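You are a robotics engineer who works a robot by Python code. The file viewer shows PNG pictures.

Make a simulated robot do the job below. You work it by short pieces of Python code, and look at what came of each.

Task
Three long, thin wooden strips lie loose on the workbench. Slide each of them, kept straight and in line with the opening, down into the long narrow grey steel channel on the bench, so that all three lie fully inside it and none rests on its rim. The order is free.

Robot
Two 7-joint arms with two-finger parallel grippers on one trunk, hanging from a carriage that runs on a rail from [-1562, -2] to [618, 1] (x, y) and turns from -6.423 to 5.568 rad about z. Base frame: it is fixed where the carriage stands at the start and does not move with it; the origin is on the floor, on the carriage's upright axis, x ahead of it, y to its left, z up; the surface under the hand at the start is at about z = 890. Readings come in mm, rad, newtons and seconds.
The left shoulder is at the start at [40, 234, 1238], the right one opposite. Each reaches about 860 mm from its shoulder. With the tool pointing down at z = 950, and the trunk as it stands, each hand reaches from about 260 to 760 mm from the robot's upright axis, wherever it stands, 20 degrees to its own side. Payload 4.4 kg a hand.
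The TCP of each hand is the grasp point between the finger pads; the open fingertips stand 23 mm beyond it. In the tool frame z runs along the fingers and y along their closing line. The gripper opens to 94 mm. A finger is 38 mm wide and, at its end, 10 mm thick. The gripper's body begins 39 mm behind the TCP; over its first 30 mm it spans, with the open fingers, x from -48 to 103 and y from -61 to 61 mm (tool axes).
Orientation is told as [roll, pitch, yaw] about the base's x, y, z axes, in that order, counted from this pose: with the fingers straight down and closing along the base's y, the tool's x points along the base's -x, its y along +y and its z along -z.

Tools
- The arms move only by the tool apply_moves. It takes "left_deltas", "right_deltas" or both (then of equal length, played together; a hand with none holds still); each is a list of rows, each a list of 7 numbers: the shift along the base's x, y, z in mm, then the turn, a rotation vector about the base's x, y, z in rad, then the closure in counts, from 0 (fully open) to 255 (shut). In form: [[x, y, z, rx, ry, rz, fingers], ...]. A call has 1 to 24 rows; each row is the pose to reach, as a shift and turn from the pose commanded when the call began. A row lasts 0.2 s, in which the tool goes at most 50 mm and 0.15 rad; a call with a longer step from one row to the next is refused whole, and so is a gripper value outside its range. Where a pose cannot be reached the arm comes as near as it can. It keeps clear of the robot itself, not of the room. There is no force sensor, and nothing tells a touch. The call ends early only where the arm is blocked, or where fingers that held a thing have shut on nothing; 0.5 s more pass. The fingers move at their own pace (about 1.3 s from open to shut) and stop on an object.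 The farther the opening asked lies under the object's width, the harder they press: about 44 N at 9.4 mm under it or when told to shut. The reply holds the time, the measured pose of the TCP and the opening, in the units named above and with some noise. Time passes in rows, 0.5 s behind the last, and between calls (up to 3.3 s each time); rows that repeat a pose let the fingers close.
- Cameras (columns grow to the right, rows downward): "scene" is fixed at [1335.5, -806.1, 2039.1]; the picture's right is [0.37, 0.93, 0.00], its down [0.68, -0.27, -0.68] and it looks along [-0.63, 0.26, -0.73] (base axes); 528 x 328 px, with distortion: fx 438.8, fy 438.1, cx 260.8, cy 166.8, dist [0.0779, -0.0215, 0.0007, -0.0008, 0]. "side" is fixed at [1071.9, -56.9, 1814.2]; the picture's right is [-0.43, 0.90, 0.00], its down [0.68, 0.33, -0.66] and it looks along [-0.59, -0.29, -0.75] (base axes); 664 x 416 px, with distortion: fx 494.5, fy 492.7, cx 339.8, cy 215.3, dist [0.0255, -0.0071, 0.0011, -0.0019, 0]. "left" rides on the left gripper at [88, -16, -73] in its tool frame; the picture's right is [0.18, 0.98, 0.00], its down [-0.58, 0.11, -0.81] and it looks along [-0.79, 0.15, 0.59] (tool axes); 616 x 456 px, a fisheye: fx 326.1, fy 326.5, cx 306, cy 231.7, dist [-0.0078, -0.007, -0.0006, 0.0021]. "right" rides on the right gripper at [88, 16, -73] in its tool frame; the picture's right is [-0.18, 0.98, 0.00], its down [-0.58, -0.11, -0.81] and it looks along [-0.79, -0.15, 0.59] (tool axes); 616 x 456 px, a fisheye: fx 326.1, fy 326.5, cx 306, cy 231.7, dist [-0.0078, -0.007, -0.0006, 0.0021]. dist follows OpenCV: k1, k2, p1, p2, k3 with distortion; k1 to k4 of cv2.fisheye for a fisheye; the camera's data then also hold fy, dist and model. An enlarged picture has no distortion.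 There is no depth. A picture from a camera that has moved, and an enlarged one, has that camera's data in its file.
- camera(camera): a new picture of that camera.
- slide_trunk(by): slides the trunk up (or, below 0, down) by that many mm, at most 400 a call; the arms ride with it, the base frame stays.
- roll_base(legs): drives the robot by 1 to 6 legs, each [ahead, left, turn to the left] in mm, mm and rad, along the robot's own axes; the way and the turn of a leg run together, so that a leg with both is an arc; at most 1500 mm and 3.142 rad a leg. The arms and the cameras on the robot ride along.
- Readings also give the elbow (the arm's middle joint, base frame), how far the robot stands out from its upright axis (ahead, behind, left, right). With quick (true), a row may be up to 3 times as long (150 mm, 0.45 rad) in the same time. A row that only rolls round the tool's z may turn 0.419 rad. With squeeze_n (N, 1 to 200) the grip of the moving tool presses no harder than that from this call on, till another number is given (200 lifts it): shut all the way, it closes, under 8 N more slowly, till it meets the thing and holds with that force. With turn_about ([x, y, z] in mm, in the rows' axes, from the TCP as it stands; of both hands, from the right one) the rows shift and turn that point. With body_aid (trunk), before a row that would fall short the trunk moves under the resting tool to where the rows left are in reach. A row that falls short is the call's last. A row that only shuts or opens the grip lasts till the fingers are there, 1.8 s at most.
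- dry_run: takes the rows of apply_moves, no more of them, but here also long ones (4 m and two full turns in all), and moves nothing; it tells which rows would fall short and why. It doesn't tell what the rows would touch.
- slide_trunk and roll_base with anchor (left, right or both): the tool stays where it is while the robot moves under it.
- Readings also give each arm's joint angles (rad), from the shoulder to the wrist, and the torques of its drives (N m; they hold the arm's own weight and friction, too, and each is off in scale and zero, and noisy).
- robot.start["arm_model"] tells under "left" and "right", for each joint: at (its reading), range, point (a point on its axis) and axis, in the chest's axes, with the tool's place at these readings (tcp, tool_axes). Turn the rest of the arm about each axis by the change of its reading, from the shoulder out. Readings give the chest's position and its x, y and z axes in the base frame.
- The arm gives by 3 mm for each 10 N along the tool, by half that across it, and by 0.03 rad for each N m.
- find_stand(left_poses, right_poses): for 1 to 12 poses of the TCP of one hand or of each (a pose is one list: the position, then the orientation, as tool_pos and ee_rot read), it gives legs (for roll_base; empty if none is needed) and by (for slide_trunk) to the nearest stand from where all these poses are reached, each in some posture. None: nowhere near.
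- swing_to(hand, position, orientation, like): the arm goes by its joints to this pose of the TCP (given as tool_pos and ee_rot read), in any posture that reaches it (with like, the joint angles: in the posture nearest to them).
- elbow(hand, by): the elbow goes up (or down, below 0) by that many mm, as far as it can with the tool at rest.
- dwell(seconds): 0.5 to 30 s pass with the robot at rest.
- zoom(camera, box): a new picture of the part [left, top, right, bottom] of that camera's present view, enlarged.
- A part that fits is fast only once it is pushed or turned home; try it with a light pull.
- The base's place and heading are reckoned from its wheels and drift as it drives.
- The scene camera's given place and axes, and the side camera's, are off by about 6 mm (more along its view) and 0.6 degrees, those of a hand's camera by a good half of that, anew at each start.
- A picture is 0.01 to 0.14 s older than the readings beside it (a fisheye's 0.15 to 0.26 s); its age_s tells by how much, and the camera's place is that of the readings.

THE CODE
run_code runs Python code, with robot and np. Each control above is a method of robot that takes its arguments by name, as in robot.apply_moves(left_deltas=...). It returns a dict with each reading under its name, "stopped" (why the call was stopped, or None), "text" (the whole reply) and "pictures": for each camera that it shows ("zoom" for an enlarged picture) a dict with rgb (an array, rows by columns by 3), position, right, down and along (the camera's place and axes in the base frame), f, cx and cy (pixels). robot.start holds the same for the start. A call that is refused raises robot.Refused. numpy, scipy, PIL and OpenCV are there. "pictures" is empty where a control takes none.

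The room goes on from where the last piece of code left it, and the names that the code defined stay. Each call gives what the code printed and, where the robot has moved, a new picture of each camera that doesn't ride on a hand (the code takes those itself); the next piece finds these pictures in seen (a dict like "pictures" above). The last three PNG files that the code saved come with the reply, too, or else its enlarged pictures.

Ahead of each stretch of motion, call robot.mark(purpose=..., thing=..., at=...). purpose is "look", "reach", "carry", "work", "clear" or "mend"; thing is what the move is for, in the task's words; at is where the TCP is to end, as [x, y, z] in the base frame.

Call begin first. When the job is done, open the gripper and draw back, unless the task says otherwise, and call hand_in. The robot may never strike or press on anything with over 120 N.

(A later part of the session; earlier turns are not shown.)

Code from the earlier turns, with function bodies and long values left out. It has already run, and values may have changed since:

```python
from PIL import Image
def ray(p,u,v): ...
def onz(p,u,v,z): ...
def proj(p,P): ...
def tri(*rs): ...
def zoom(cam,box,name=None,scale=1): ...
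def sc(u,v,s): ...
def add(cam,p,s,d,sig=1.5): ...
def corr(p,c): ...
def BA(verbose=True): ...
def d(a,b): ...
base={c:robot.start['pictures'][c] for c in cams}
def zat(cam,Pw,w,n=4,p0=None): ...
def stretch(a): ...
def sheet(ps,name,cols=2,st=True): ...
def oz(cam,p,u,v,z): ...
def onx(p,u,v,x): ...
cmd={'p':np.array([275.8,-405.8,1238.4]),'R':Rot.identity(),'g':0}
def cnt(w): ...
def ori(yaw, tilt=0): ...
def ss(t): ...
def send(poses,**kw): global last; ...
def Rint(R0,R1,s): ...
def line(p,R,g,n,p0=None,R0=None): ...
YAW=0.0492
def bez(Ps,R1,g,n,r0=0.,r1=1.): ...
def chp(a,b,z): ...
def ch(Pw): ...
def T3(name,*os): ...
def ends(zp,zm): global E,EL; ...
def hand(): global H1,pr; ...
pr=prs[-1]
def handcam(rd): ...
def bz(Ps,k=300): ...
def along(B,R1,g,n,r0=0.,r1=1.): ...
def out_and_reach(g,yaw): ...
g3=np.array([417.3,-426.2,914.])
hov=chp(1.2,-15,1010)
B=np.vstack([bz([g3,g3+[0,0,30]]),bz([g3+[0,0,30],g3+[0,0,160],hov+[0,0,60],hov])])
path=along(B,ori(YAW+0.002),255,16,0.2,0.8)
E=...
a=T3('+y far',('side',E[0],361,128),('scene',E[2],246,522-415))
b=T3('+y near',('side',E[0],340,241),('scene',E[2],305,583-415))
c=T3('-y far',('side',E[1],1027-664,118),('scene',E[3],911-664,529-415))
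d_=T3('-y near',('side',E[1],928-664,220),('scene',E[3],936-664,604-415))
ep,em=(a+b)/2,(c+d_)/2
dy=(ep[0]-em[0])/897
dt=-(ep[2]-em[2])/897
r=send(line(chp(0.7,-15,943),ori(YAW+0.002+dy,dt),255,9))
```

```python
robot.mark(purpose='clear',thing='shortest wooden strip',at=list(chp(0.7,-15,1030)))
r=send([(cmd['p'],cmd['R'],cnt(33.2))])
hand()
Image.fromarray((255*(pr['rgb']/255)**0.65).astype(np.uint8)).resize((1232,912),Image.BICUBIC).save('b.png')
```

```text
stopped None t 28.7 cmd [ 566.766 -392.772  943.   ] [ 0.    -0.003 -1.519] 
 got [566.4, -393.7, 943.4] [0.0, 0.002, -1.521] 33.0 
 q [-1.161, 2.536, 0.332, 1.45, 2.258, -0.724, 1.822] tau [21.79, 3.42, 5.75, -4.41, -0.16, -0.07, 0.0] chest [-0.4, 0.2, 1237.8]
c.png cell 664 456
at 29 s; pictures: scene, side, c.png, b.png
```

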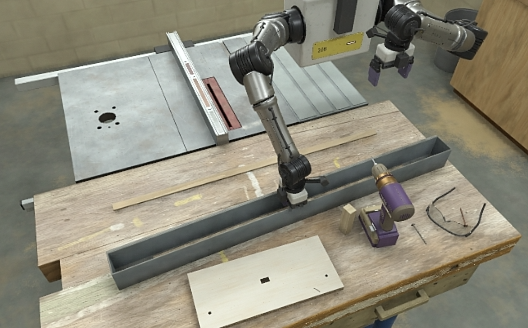

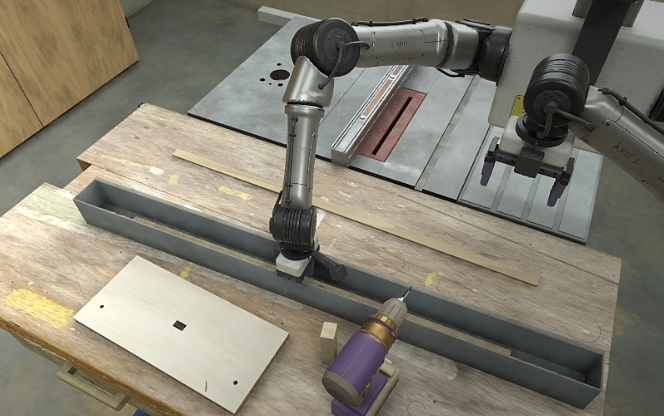

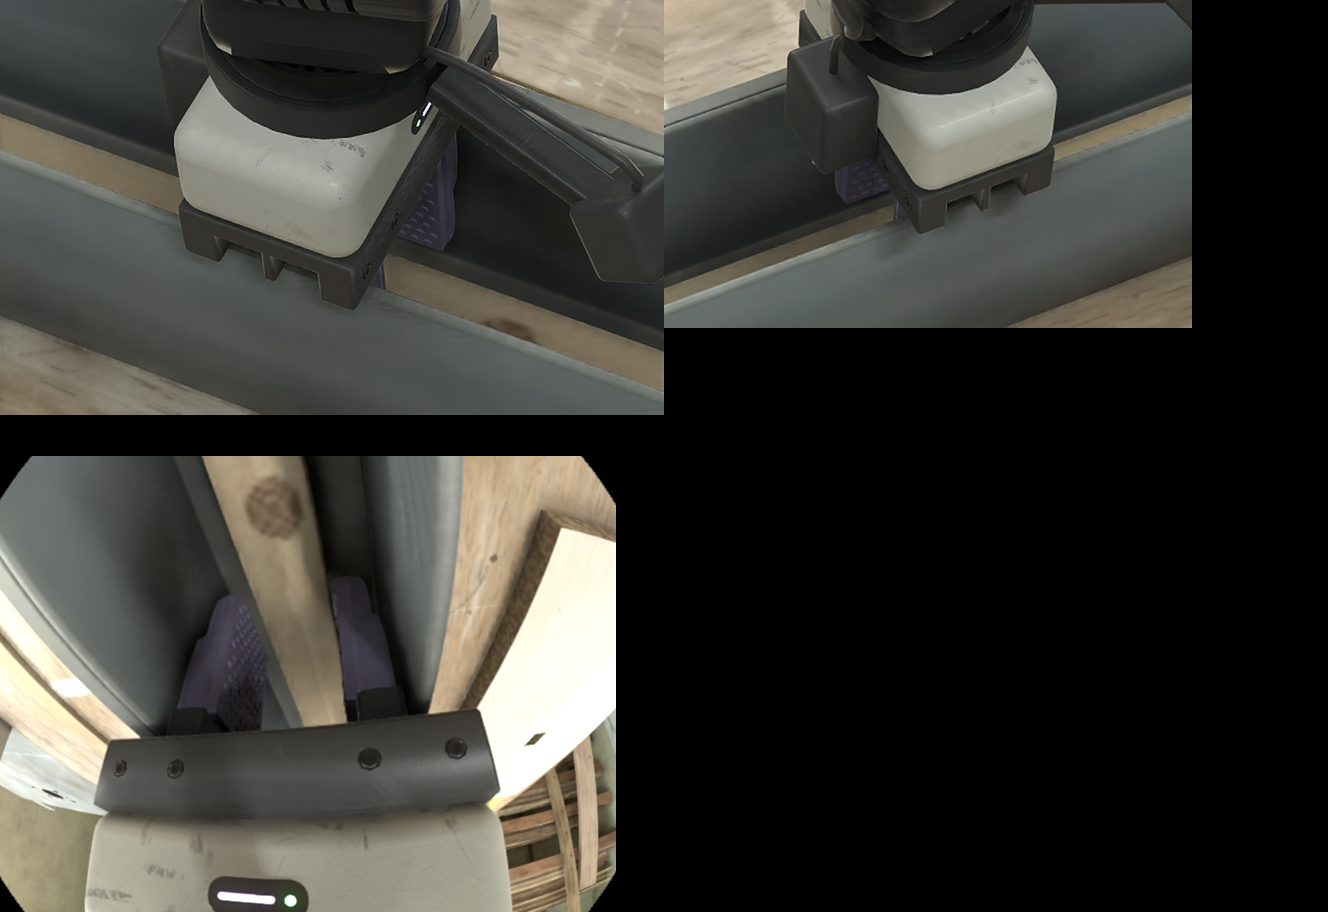

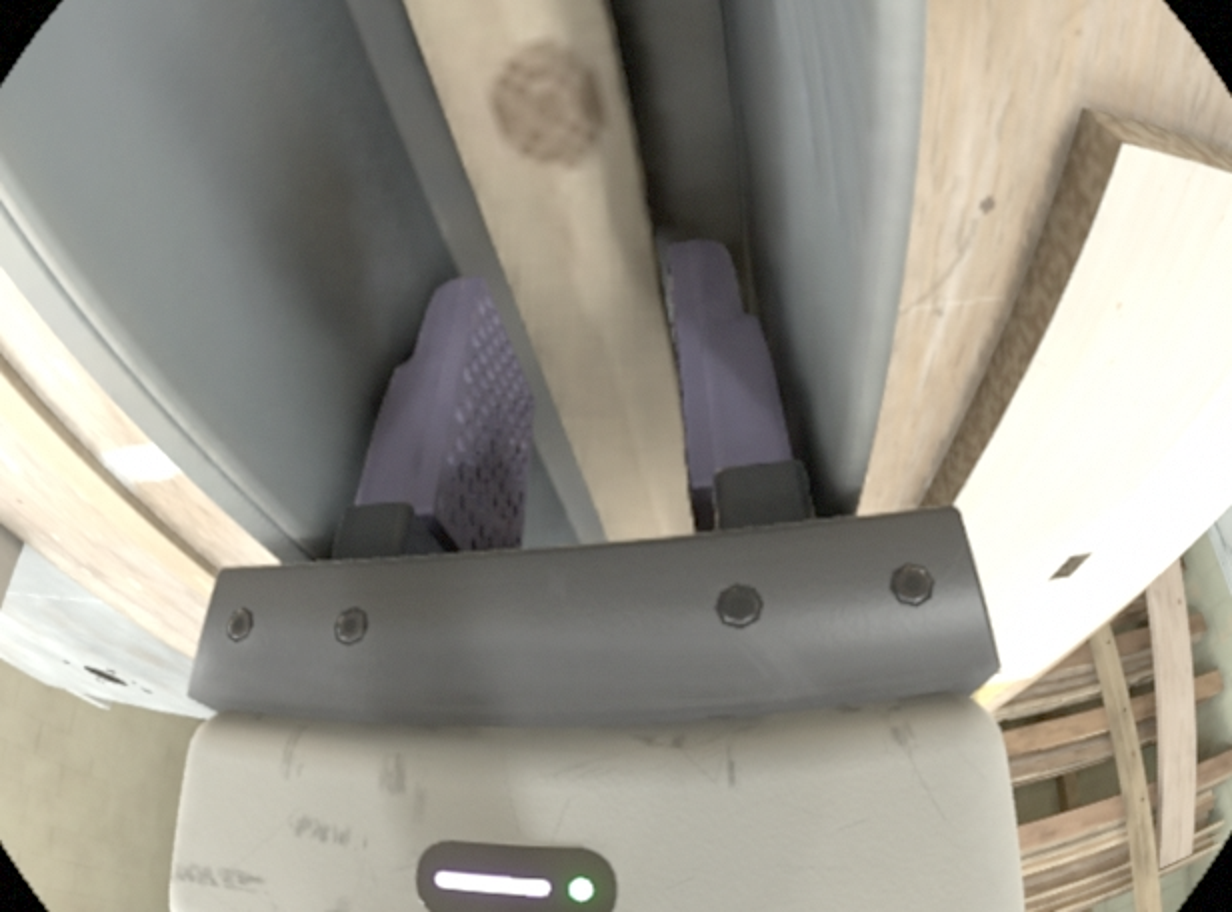

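```python
g2=np.array([327.6,-426.1,913.8])
def out_and_reach(g,yaw):
    p0=cmd['p']; p1=np.array([p0[0],p0[1],1015.]); p2=g+[0,0,30]; g0=cmd['g']
    B=np.vstack([bz([p0,p1]),bz([p1,p1+[0,0,50],p2+[0,0,120],p2]),bz([p2,g])])
    return along(B,ori(yaw),lambda u,p: g0 if u<0.22 else cnt(52),24,0.25,0.8)
robot.mark(purpose='reach',thing='last wooden strip',at=list(g2))
r=send(out_and_reach(g2,0.002))
hand()
```

```text
stopped None t 33.8 cmd [ 327.6 -426.1  913.8] [ 0.     0.    -1.569] 
 got [327.0, -425.9, 914.2] [-0.003, -0.003, -1.565] 52.2 
 q [-0.808, 2.135, -0.065, 2.178, 1.335, -0.586, 2.531] tau [11.83, 8.86, 5.29, -0.93, -0.24, -0.05, 0.05] chest [-0.4, 0.2, 1237.5]
c.png cell 664 456
at 34 s; pictures: scene, side, c.png
```

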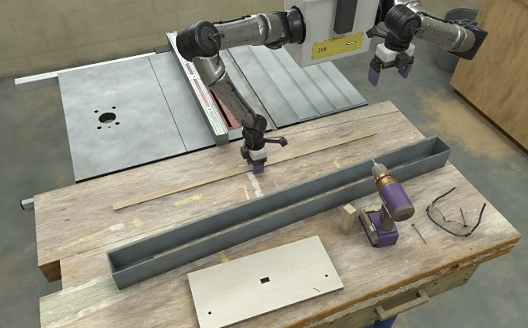

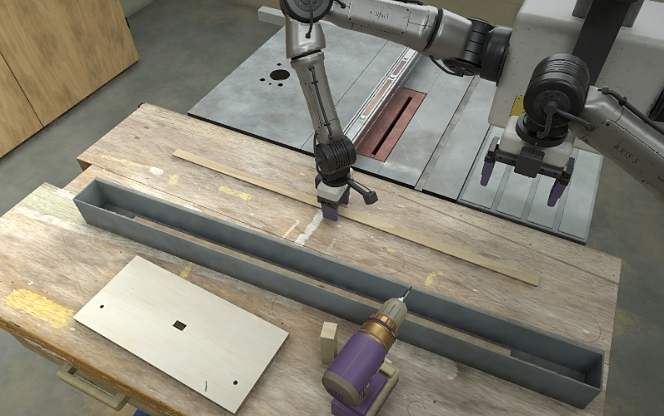

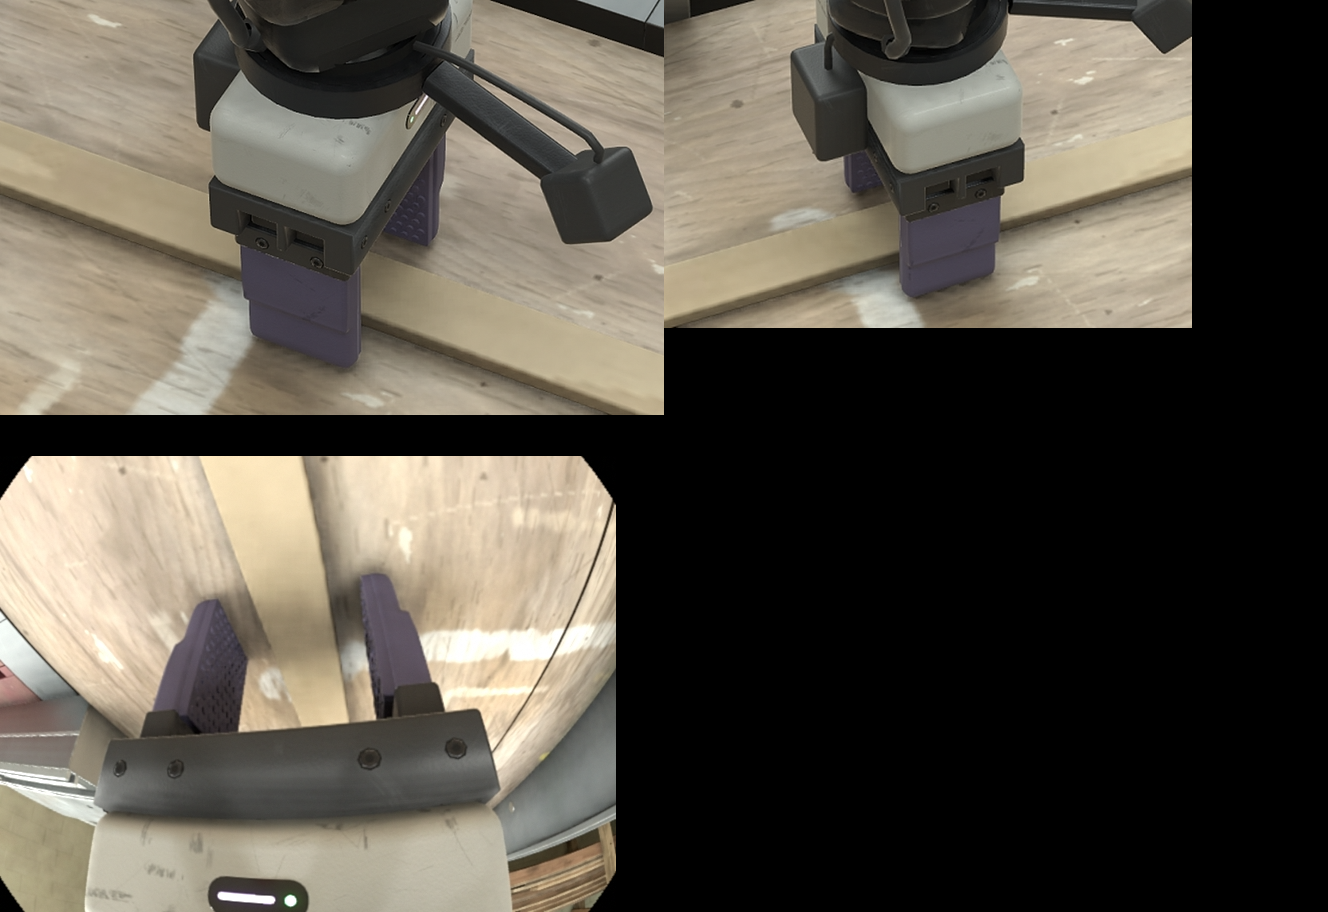

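```python
r=send([(g2,cmd['R'],255)])
assert 23<r['right_opening']<30
hov=chp(1.0,-15,1011)
robot.mark(purpose='carry',thing='last wooden strip into the steel channel',at=list(chp(1.0,-15,942)))
B=np.vstack([bz([g2,g2+[0,0,20]]),bz([g2+[0,0,20],g2+[0,0,160],hov+[0,0,65],hov])])
path=along(B,ori(YAW+0.002),255,18,0.2,0.8)
r=send(path)
E=[zat('side',chp(0,483,985),80,2),zat('side',chp(0,-513,985),56,2),zat('scene',chp(0,483,985),48,2),zat('scene',chp(0,-513,985),56,2)]
sheet(E,'a.png'); hand()
```

```text
stopped None t 35.0 cmd [ 327.6 -426.1  913.8] [ 0.     0.    -1.569] 
 got [327.0, -426.0, 914.3] [-0.003, -0.003, -1.565] 27.0 
 q [-0.808, 2.135, -0.065, 2.178, 1.335, -0.588, 2.531] tau [11.73, 9.65, 5.59, -0.55, -0.19, 0.01, 0.04] chest [-0.4, 0.2, 1237.5]
stopped None t 38.9 cmd [ 567.066 -392.758 1011.   ] [ 0.    0.   -1.52] 
 got [567.0, -392.0, 1010.9] [0.003, -0.002, -1.523] 27.0 
 q [-1.04, 2.454, 0.424, 1.51, 2.154, -0.888, 1.892] tau [21.19, 5.34, 6.9, -4.56, -0.27, 0.05, 0.03] chest [-0.8, -0.2, 1239.3]
a.png cell 664 415
c.png cell 664 456
at 39 s; pictures: scene, side, a.png, c.png
```

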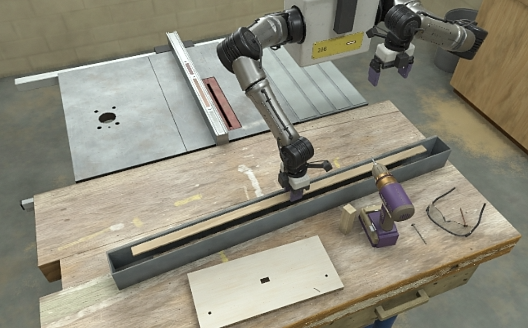

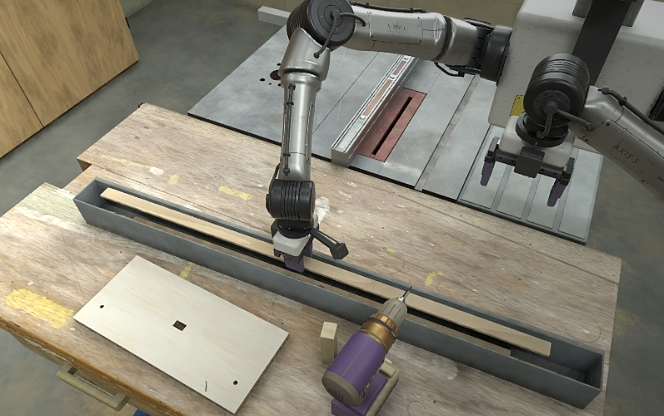

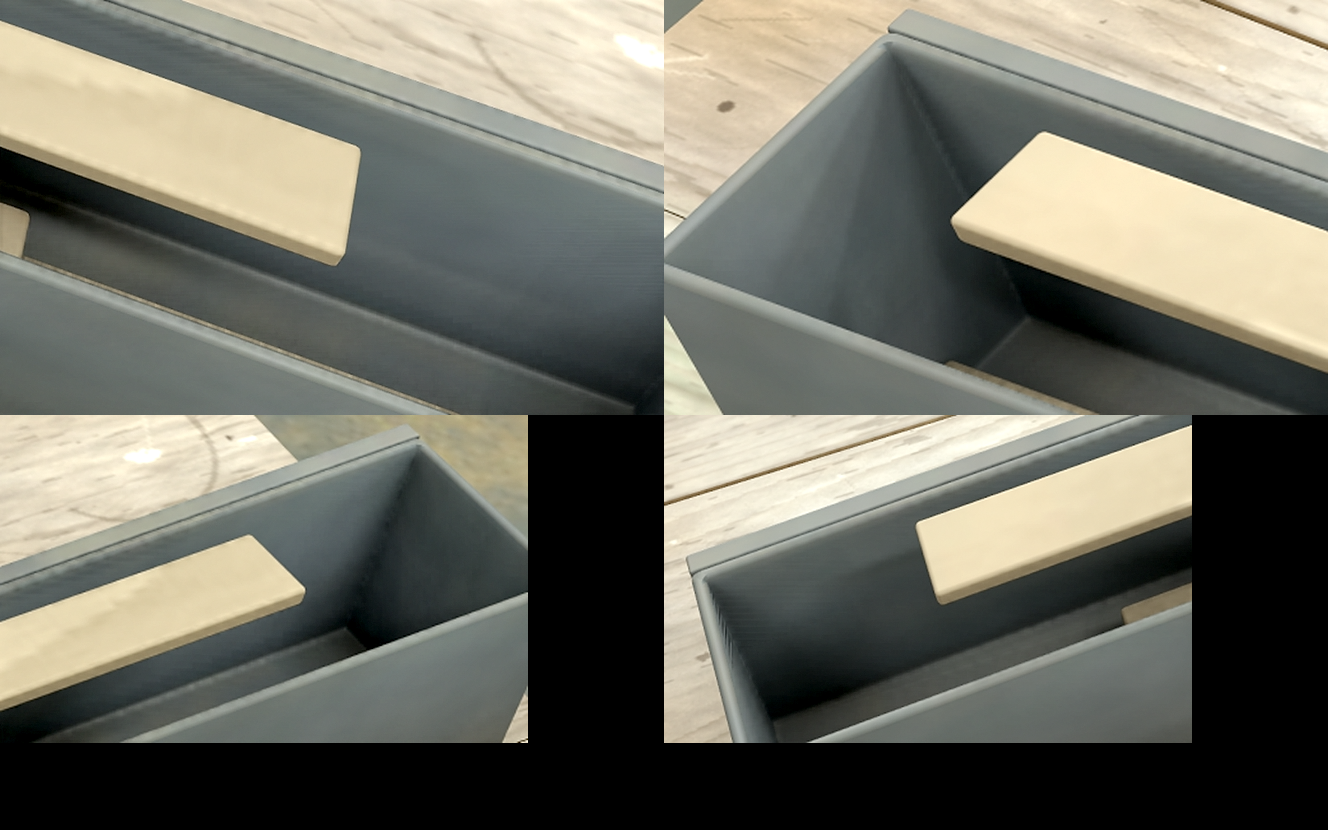

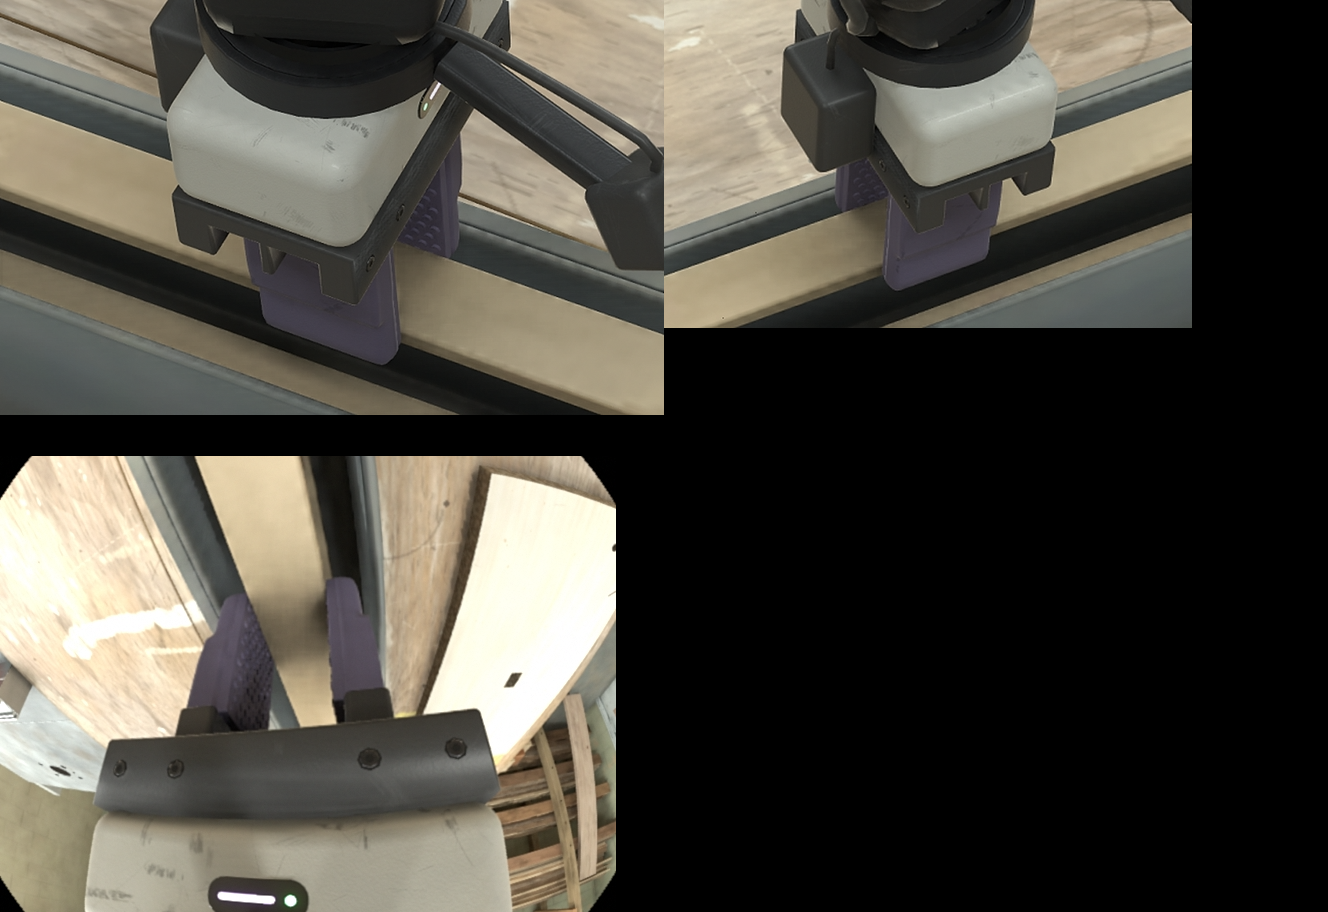

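```python
a=T3('+y far',('side',E[0],361,147),('scene',E[2],251,534-415))
b=T3('+y near',('side',E[0],346,253),('scene',E[2],306,590-415))
c=T3('-y far',('side',E[1],1042-664,130),('scene',E[3],915-664,523-415))
d_=T3('-y near',('side',E[1],949-664,220),('scene',E[3],936-664,593-415))
ep,em=(a+b)/2,(c+d_)/2; print(ep,em)
dy=(ep[0]-em[0])/997; dt=-(ep[2]-em[2])/997; print(dy,dt)
assert abs(dy)<.015 and abs(dt)<.015 and abs(ep[0]+em[0])<5
r=send(line(chp(0.9,-15,942),ori(YAW+0.002+dy,dt),255,9))
q=ch(np.array(r['right_tool_pos'])); print(q)
assert r['stopped'] is None and abs(q[0]-0.9)<2 and abs(q[2]-942)<2
robot.mark(purpose='clear',thing='last wooden strip',at=list(chp(0.9,-15,1030)))
r=send([(cmd['p'],cmd['R'],cnt(31.5))])
hand()
Image.fromarray((255*(pr['rgb']/255)**0.65).astype(np.uint8)).resize((1232,912),Image.BICUBIC).save('b.png')
```

```text
+y far [-11.564 484.33  993.321] [0.1, 0.1]
+y near [ 14.63  484.834 992.333] [0.2, 0.2]
-y far [ -15.953 -512.621  992.099] [0.4, 0.4]
-y near [  11.196 -512.554  992.462] [0.0, 0.0]
[  1.533 484.582 992.827] [  -2.379 -512.587  992.28 ]
0.003923351131222668 -0.0005486424249825437
stopped None t 41.2 cmd [ 566.966 -392.763  942.   ] [ 0.    -0.001 -1.516] 
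 got [566.5, -394.0, 942.2] [0.002, -0.001, -1.515] 27.0 
 q [-1.159, 2.541, 0.323, 1.452, 2.264, -0.717, 1.813] tau [21.09, 3.56, 5.63, -4.57, -0.23, 0.05, 0.05] chest [0.5, -0.7, 1238.2]
[  0.374 -16.213 942.2  ]
stopped None t 41.9 cmd [ 566.966 -392.763  942.   ] [ 0.    -0.001 -1.516] 
 got [567.5, -393.6, 943.0] [0.004, -0.003, -1.513] 30.8 
 q [-1.159, 2.541, 0.325, 1.452, 2.264, -0.717, 1.813] tau [21.84, 2.86, 5.81, -4.2, -0.12, -0.09, 0.01] chest [0.6, -0.8, 1238.2]
c.png cell 664 456
at 42 s; pictures: scene, side, c.png, b.png
```

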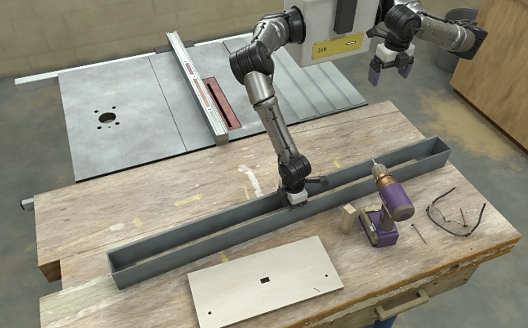

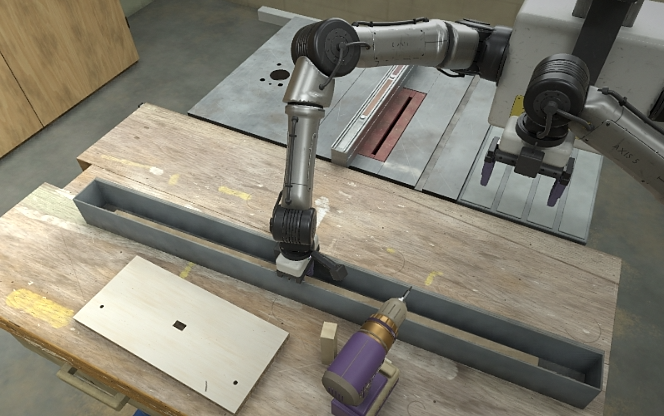

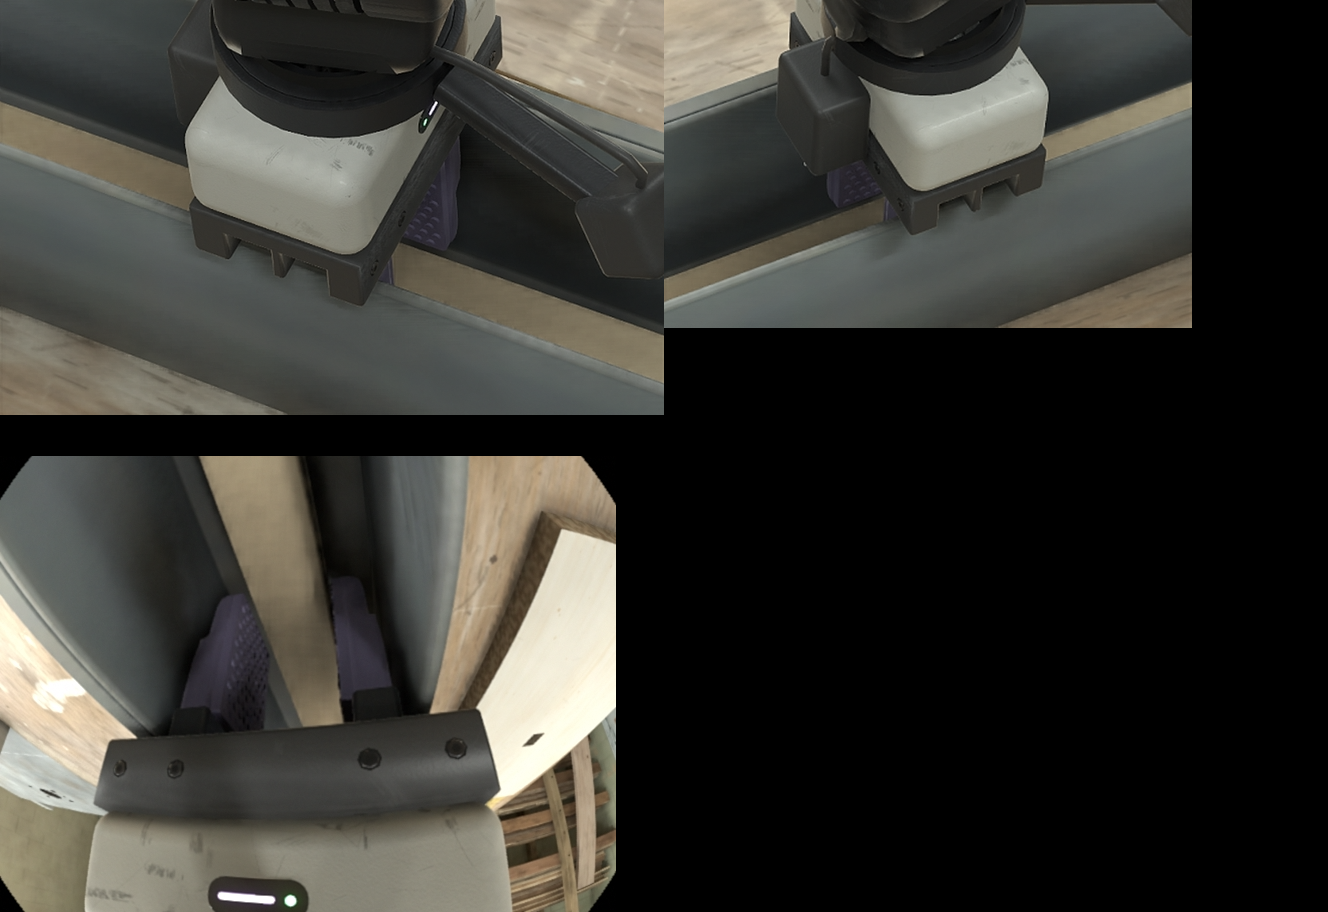

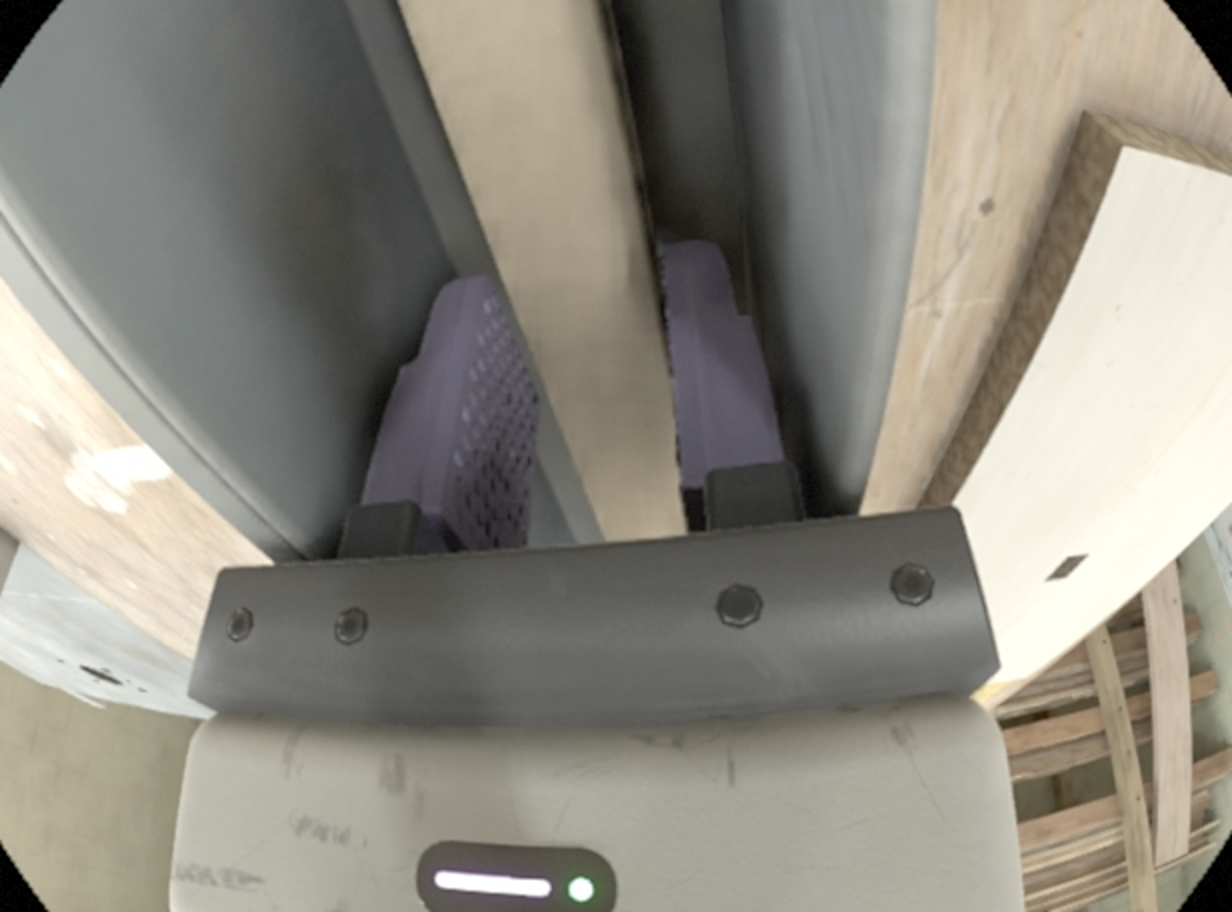

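```python
p0=cmd['p']; p1=np.array([p0[0],p0[1],1020.]); pe=np.array([470,-400,1170.]); g0=cmd['g']
robot.mark(purpose='clear',thing='steel channel with the three strips',at=list(pe))
B=np.vstack([bz([p0,p1]),bz([p1,p1+[0,0,70],pe])])
r=send(along(B,cmd['R'],lambda u,p: g0 if p[2]<1045 else 0,14))
E=[zat('side',chp(0,500,930),150,2),zat('side',chp(0,-510,930),110,2),zat('scene',chp(0,500,930),88,2),zat('scene',chp(0,-510,930),88,2)]
sheet(E,'a.png')
EL=zat('left',chp(0,490,930),170,2); sheet([EL],'b.png',1)
now=robot.camera(camera='side')['pictures']['side']['rgb'].astype(int)
Image.fromarray(np.clip(np.abs(now-base['side']['rgb'].astype(int))*3,0,255).astype(np.uint8)).save('c.png')
```

```text
stopped None t 45.2 cmd [ 470. -400. 1170.] [ 0.    -0.001 -1.516] 
 got [469.0, -400.9, 1170.7] [0.002, -0.001, -1.513] 93.3 
 q [-0.499, 2.246, 0.351, 1.866, 2.089, -1.194, 1.997] tau [14.46, 11.21, 8.7, -4.65, -0.06, -0.14, -0.03] chest [0.7, -0.8, 1238.1]
a.png cell 664 415
b.png cell 616 616
at 45 s; pictures: scene, side, a.png, b.png, c.png
```

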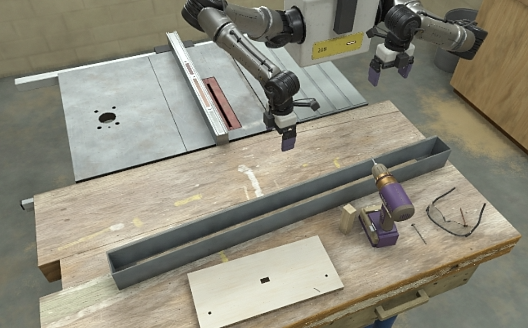

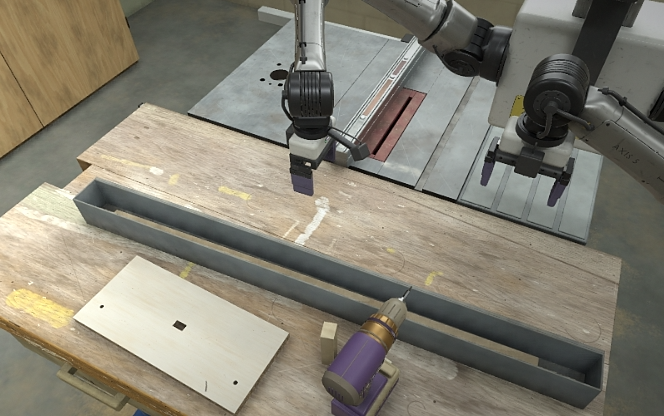

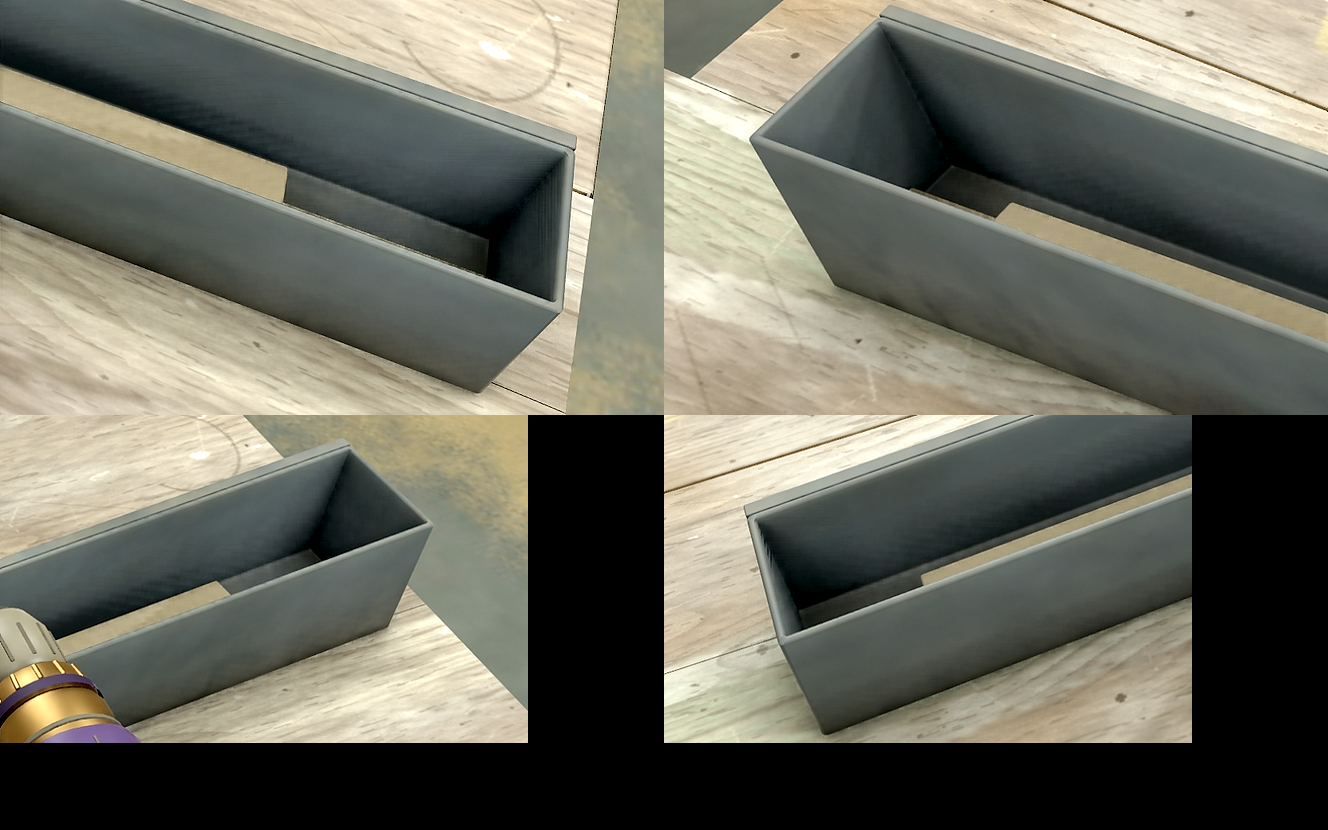

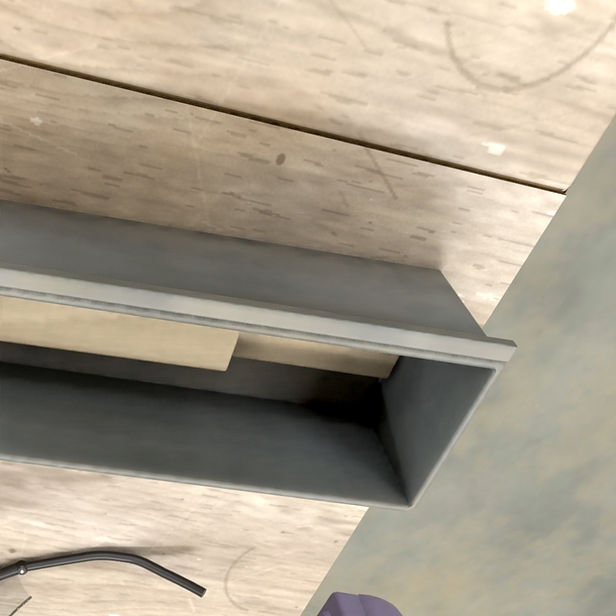

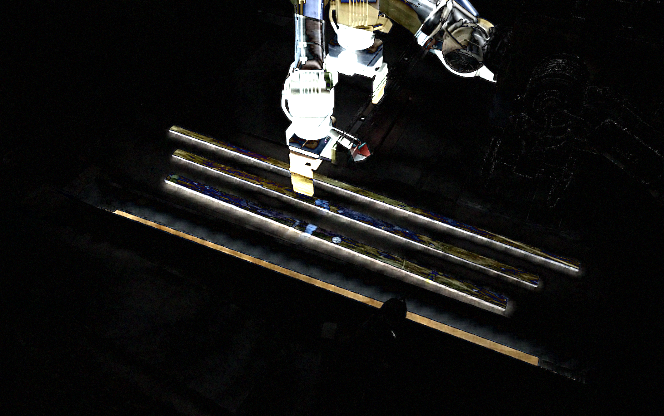

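```python
T3('+y far',('side',E[0],288,168),('scene',E[2],216,580-415))
T3('-y far',('side',E[1],1012-664,202),('scene',E[3],921-664,575-415))
```

```text
+y far [-17.834 482.759 919.754] [0.3, 0.3]
-y far [ -10.982 -513.755  919.269] [0.3, 0.3]
at 45 s; pictures: none, as the robot has not moved
```

Request:
hand_in()

```text
Handed in.
```

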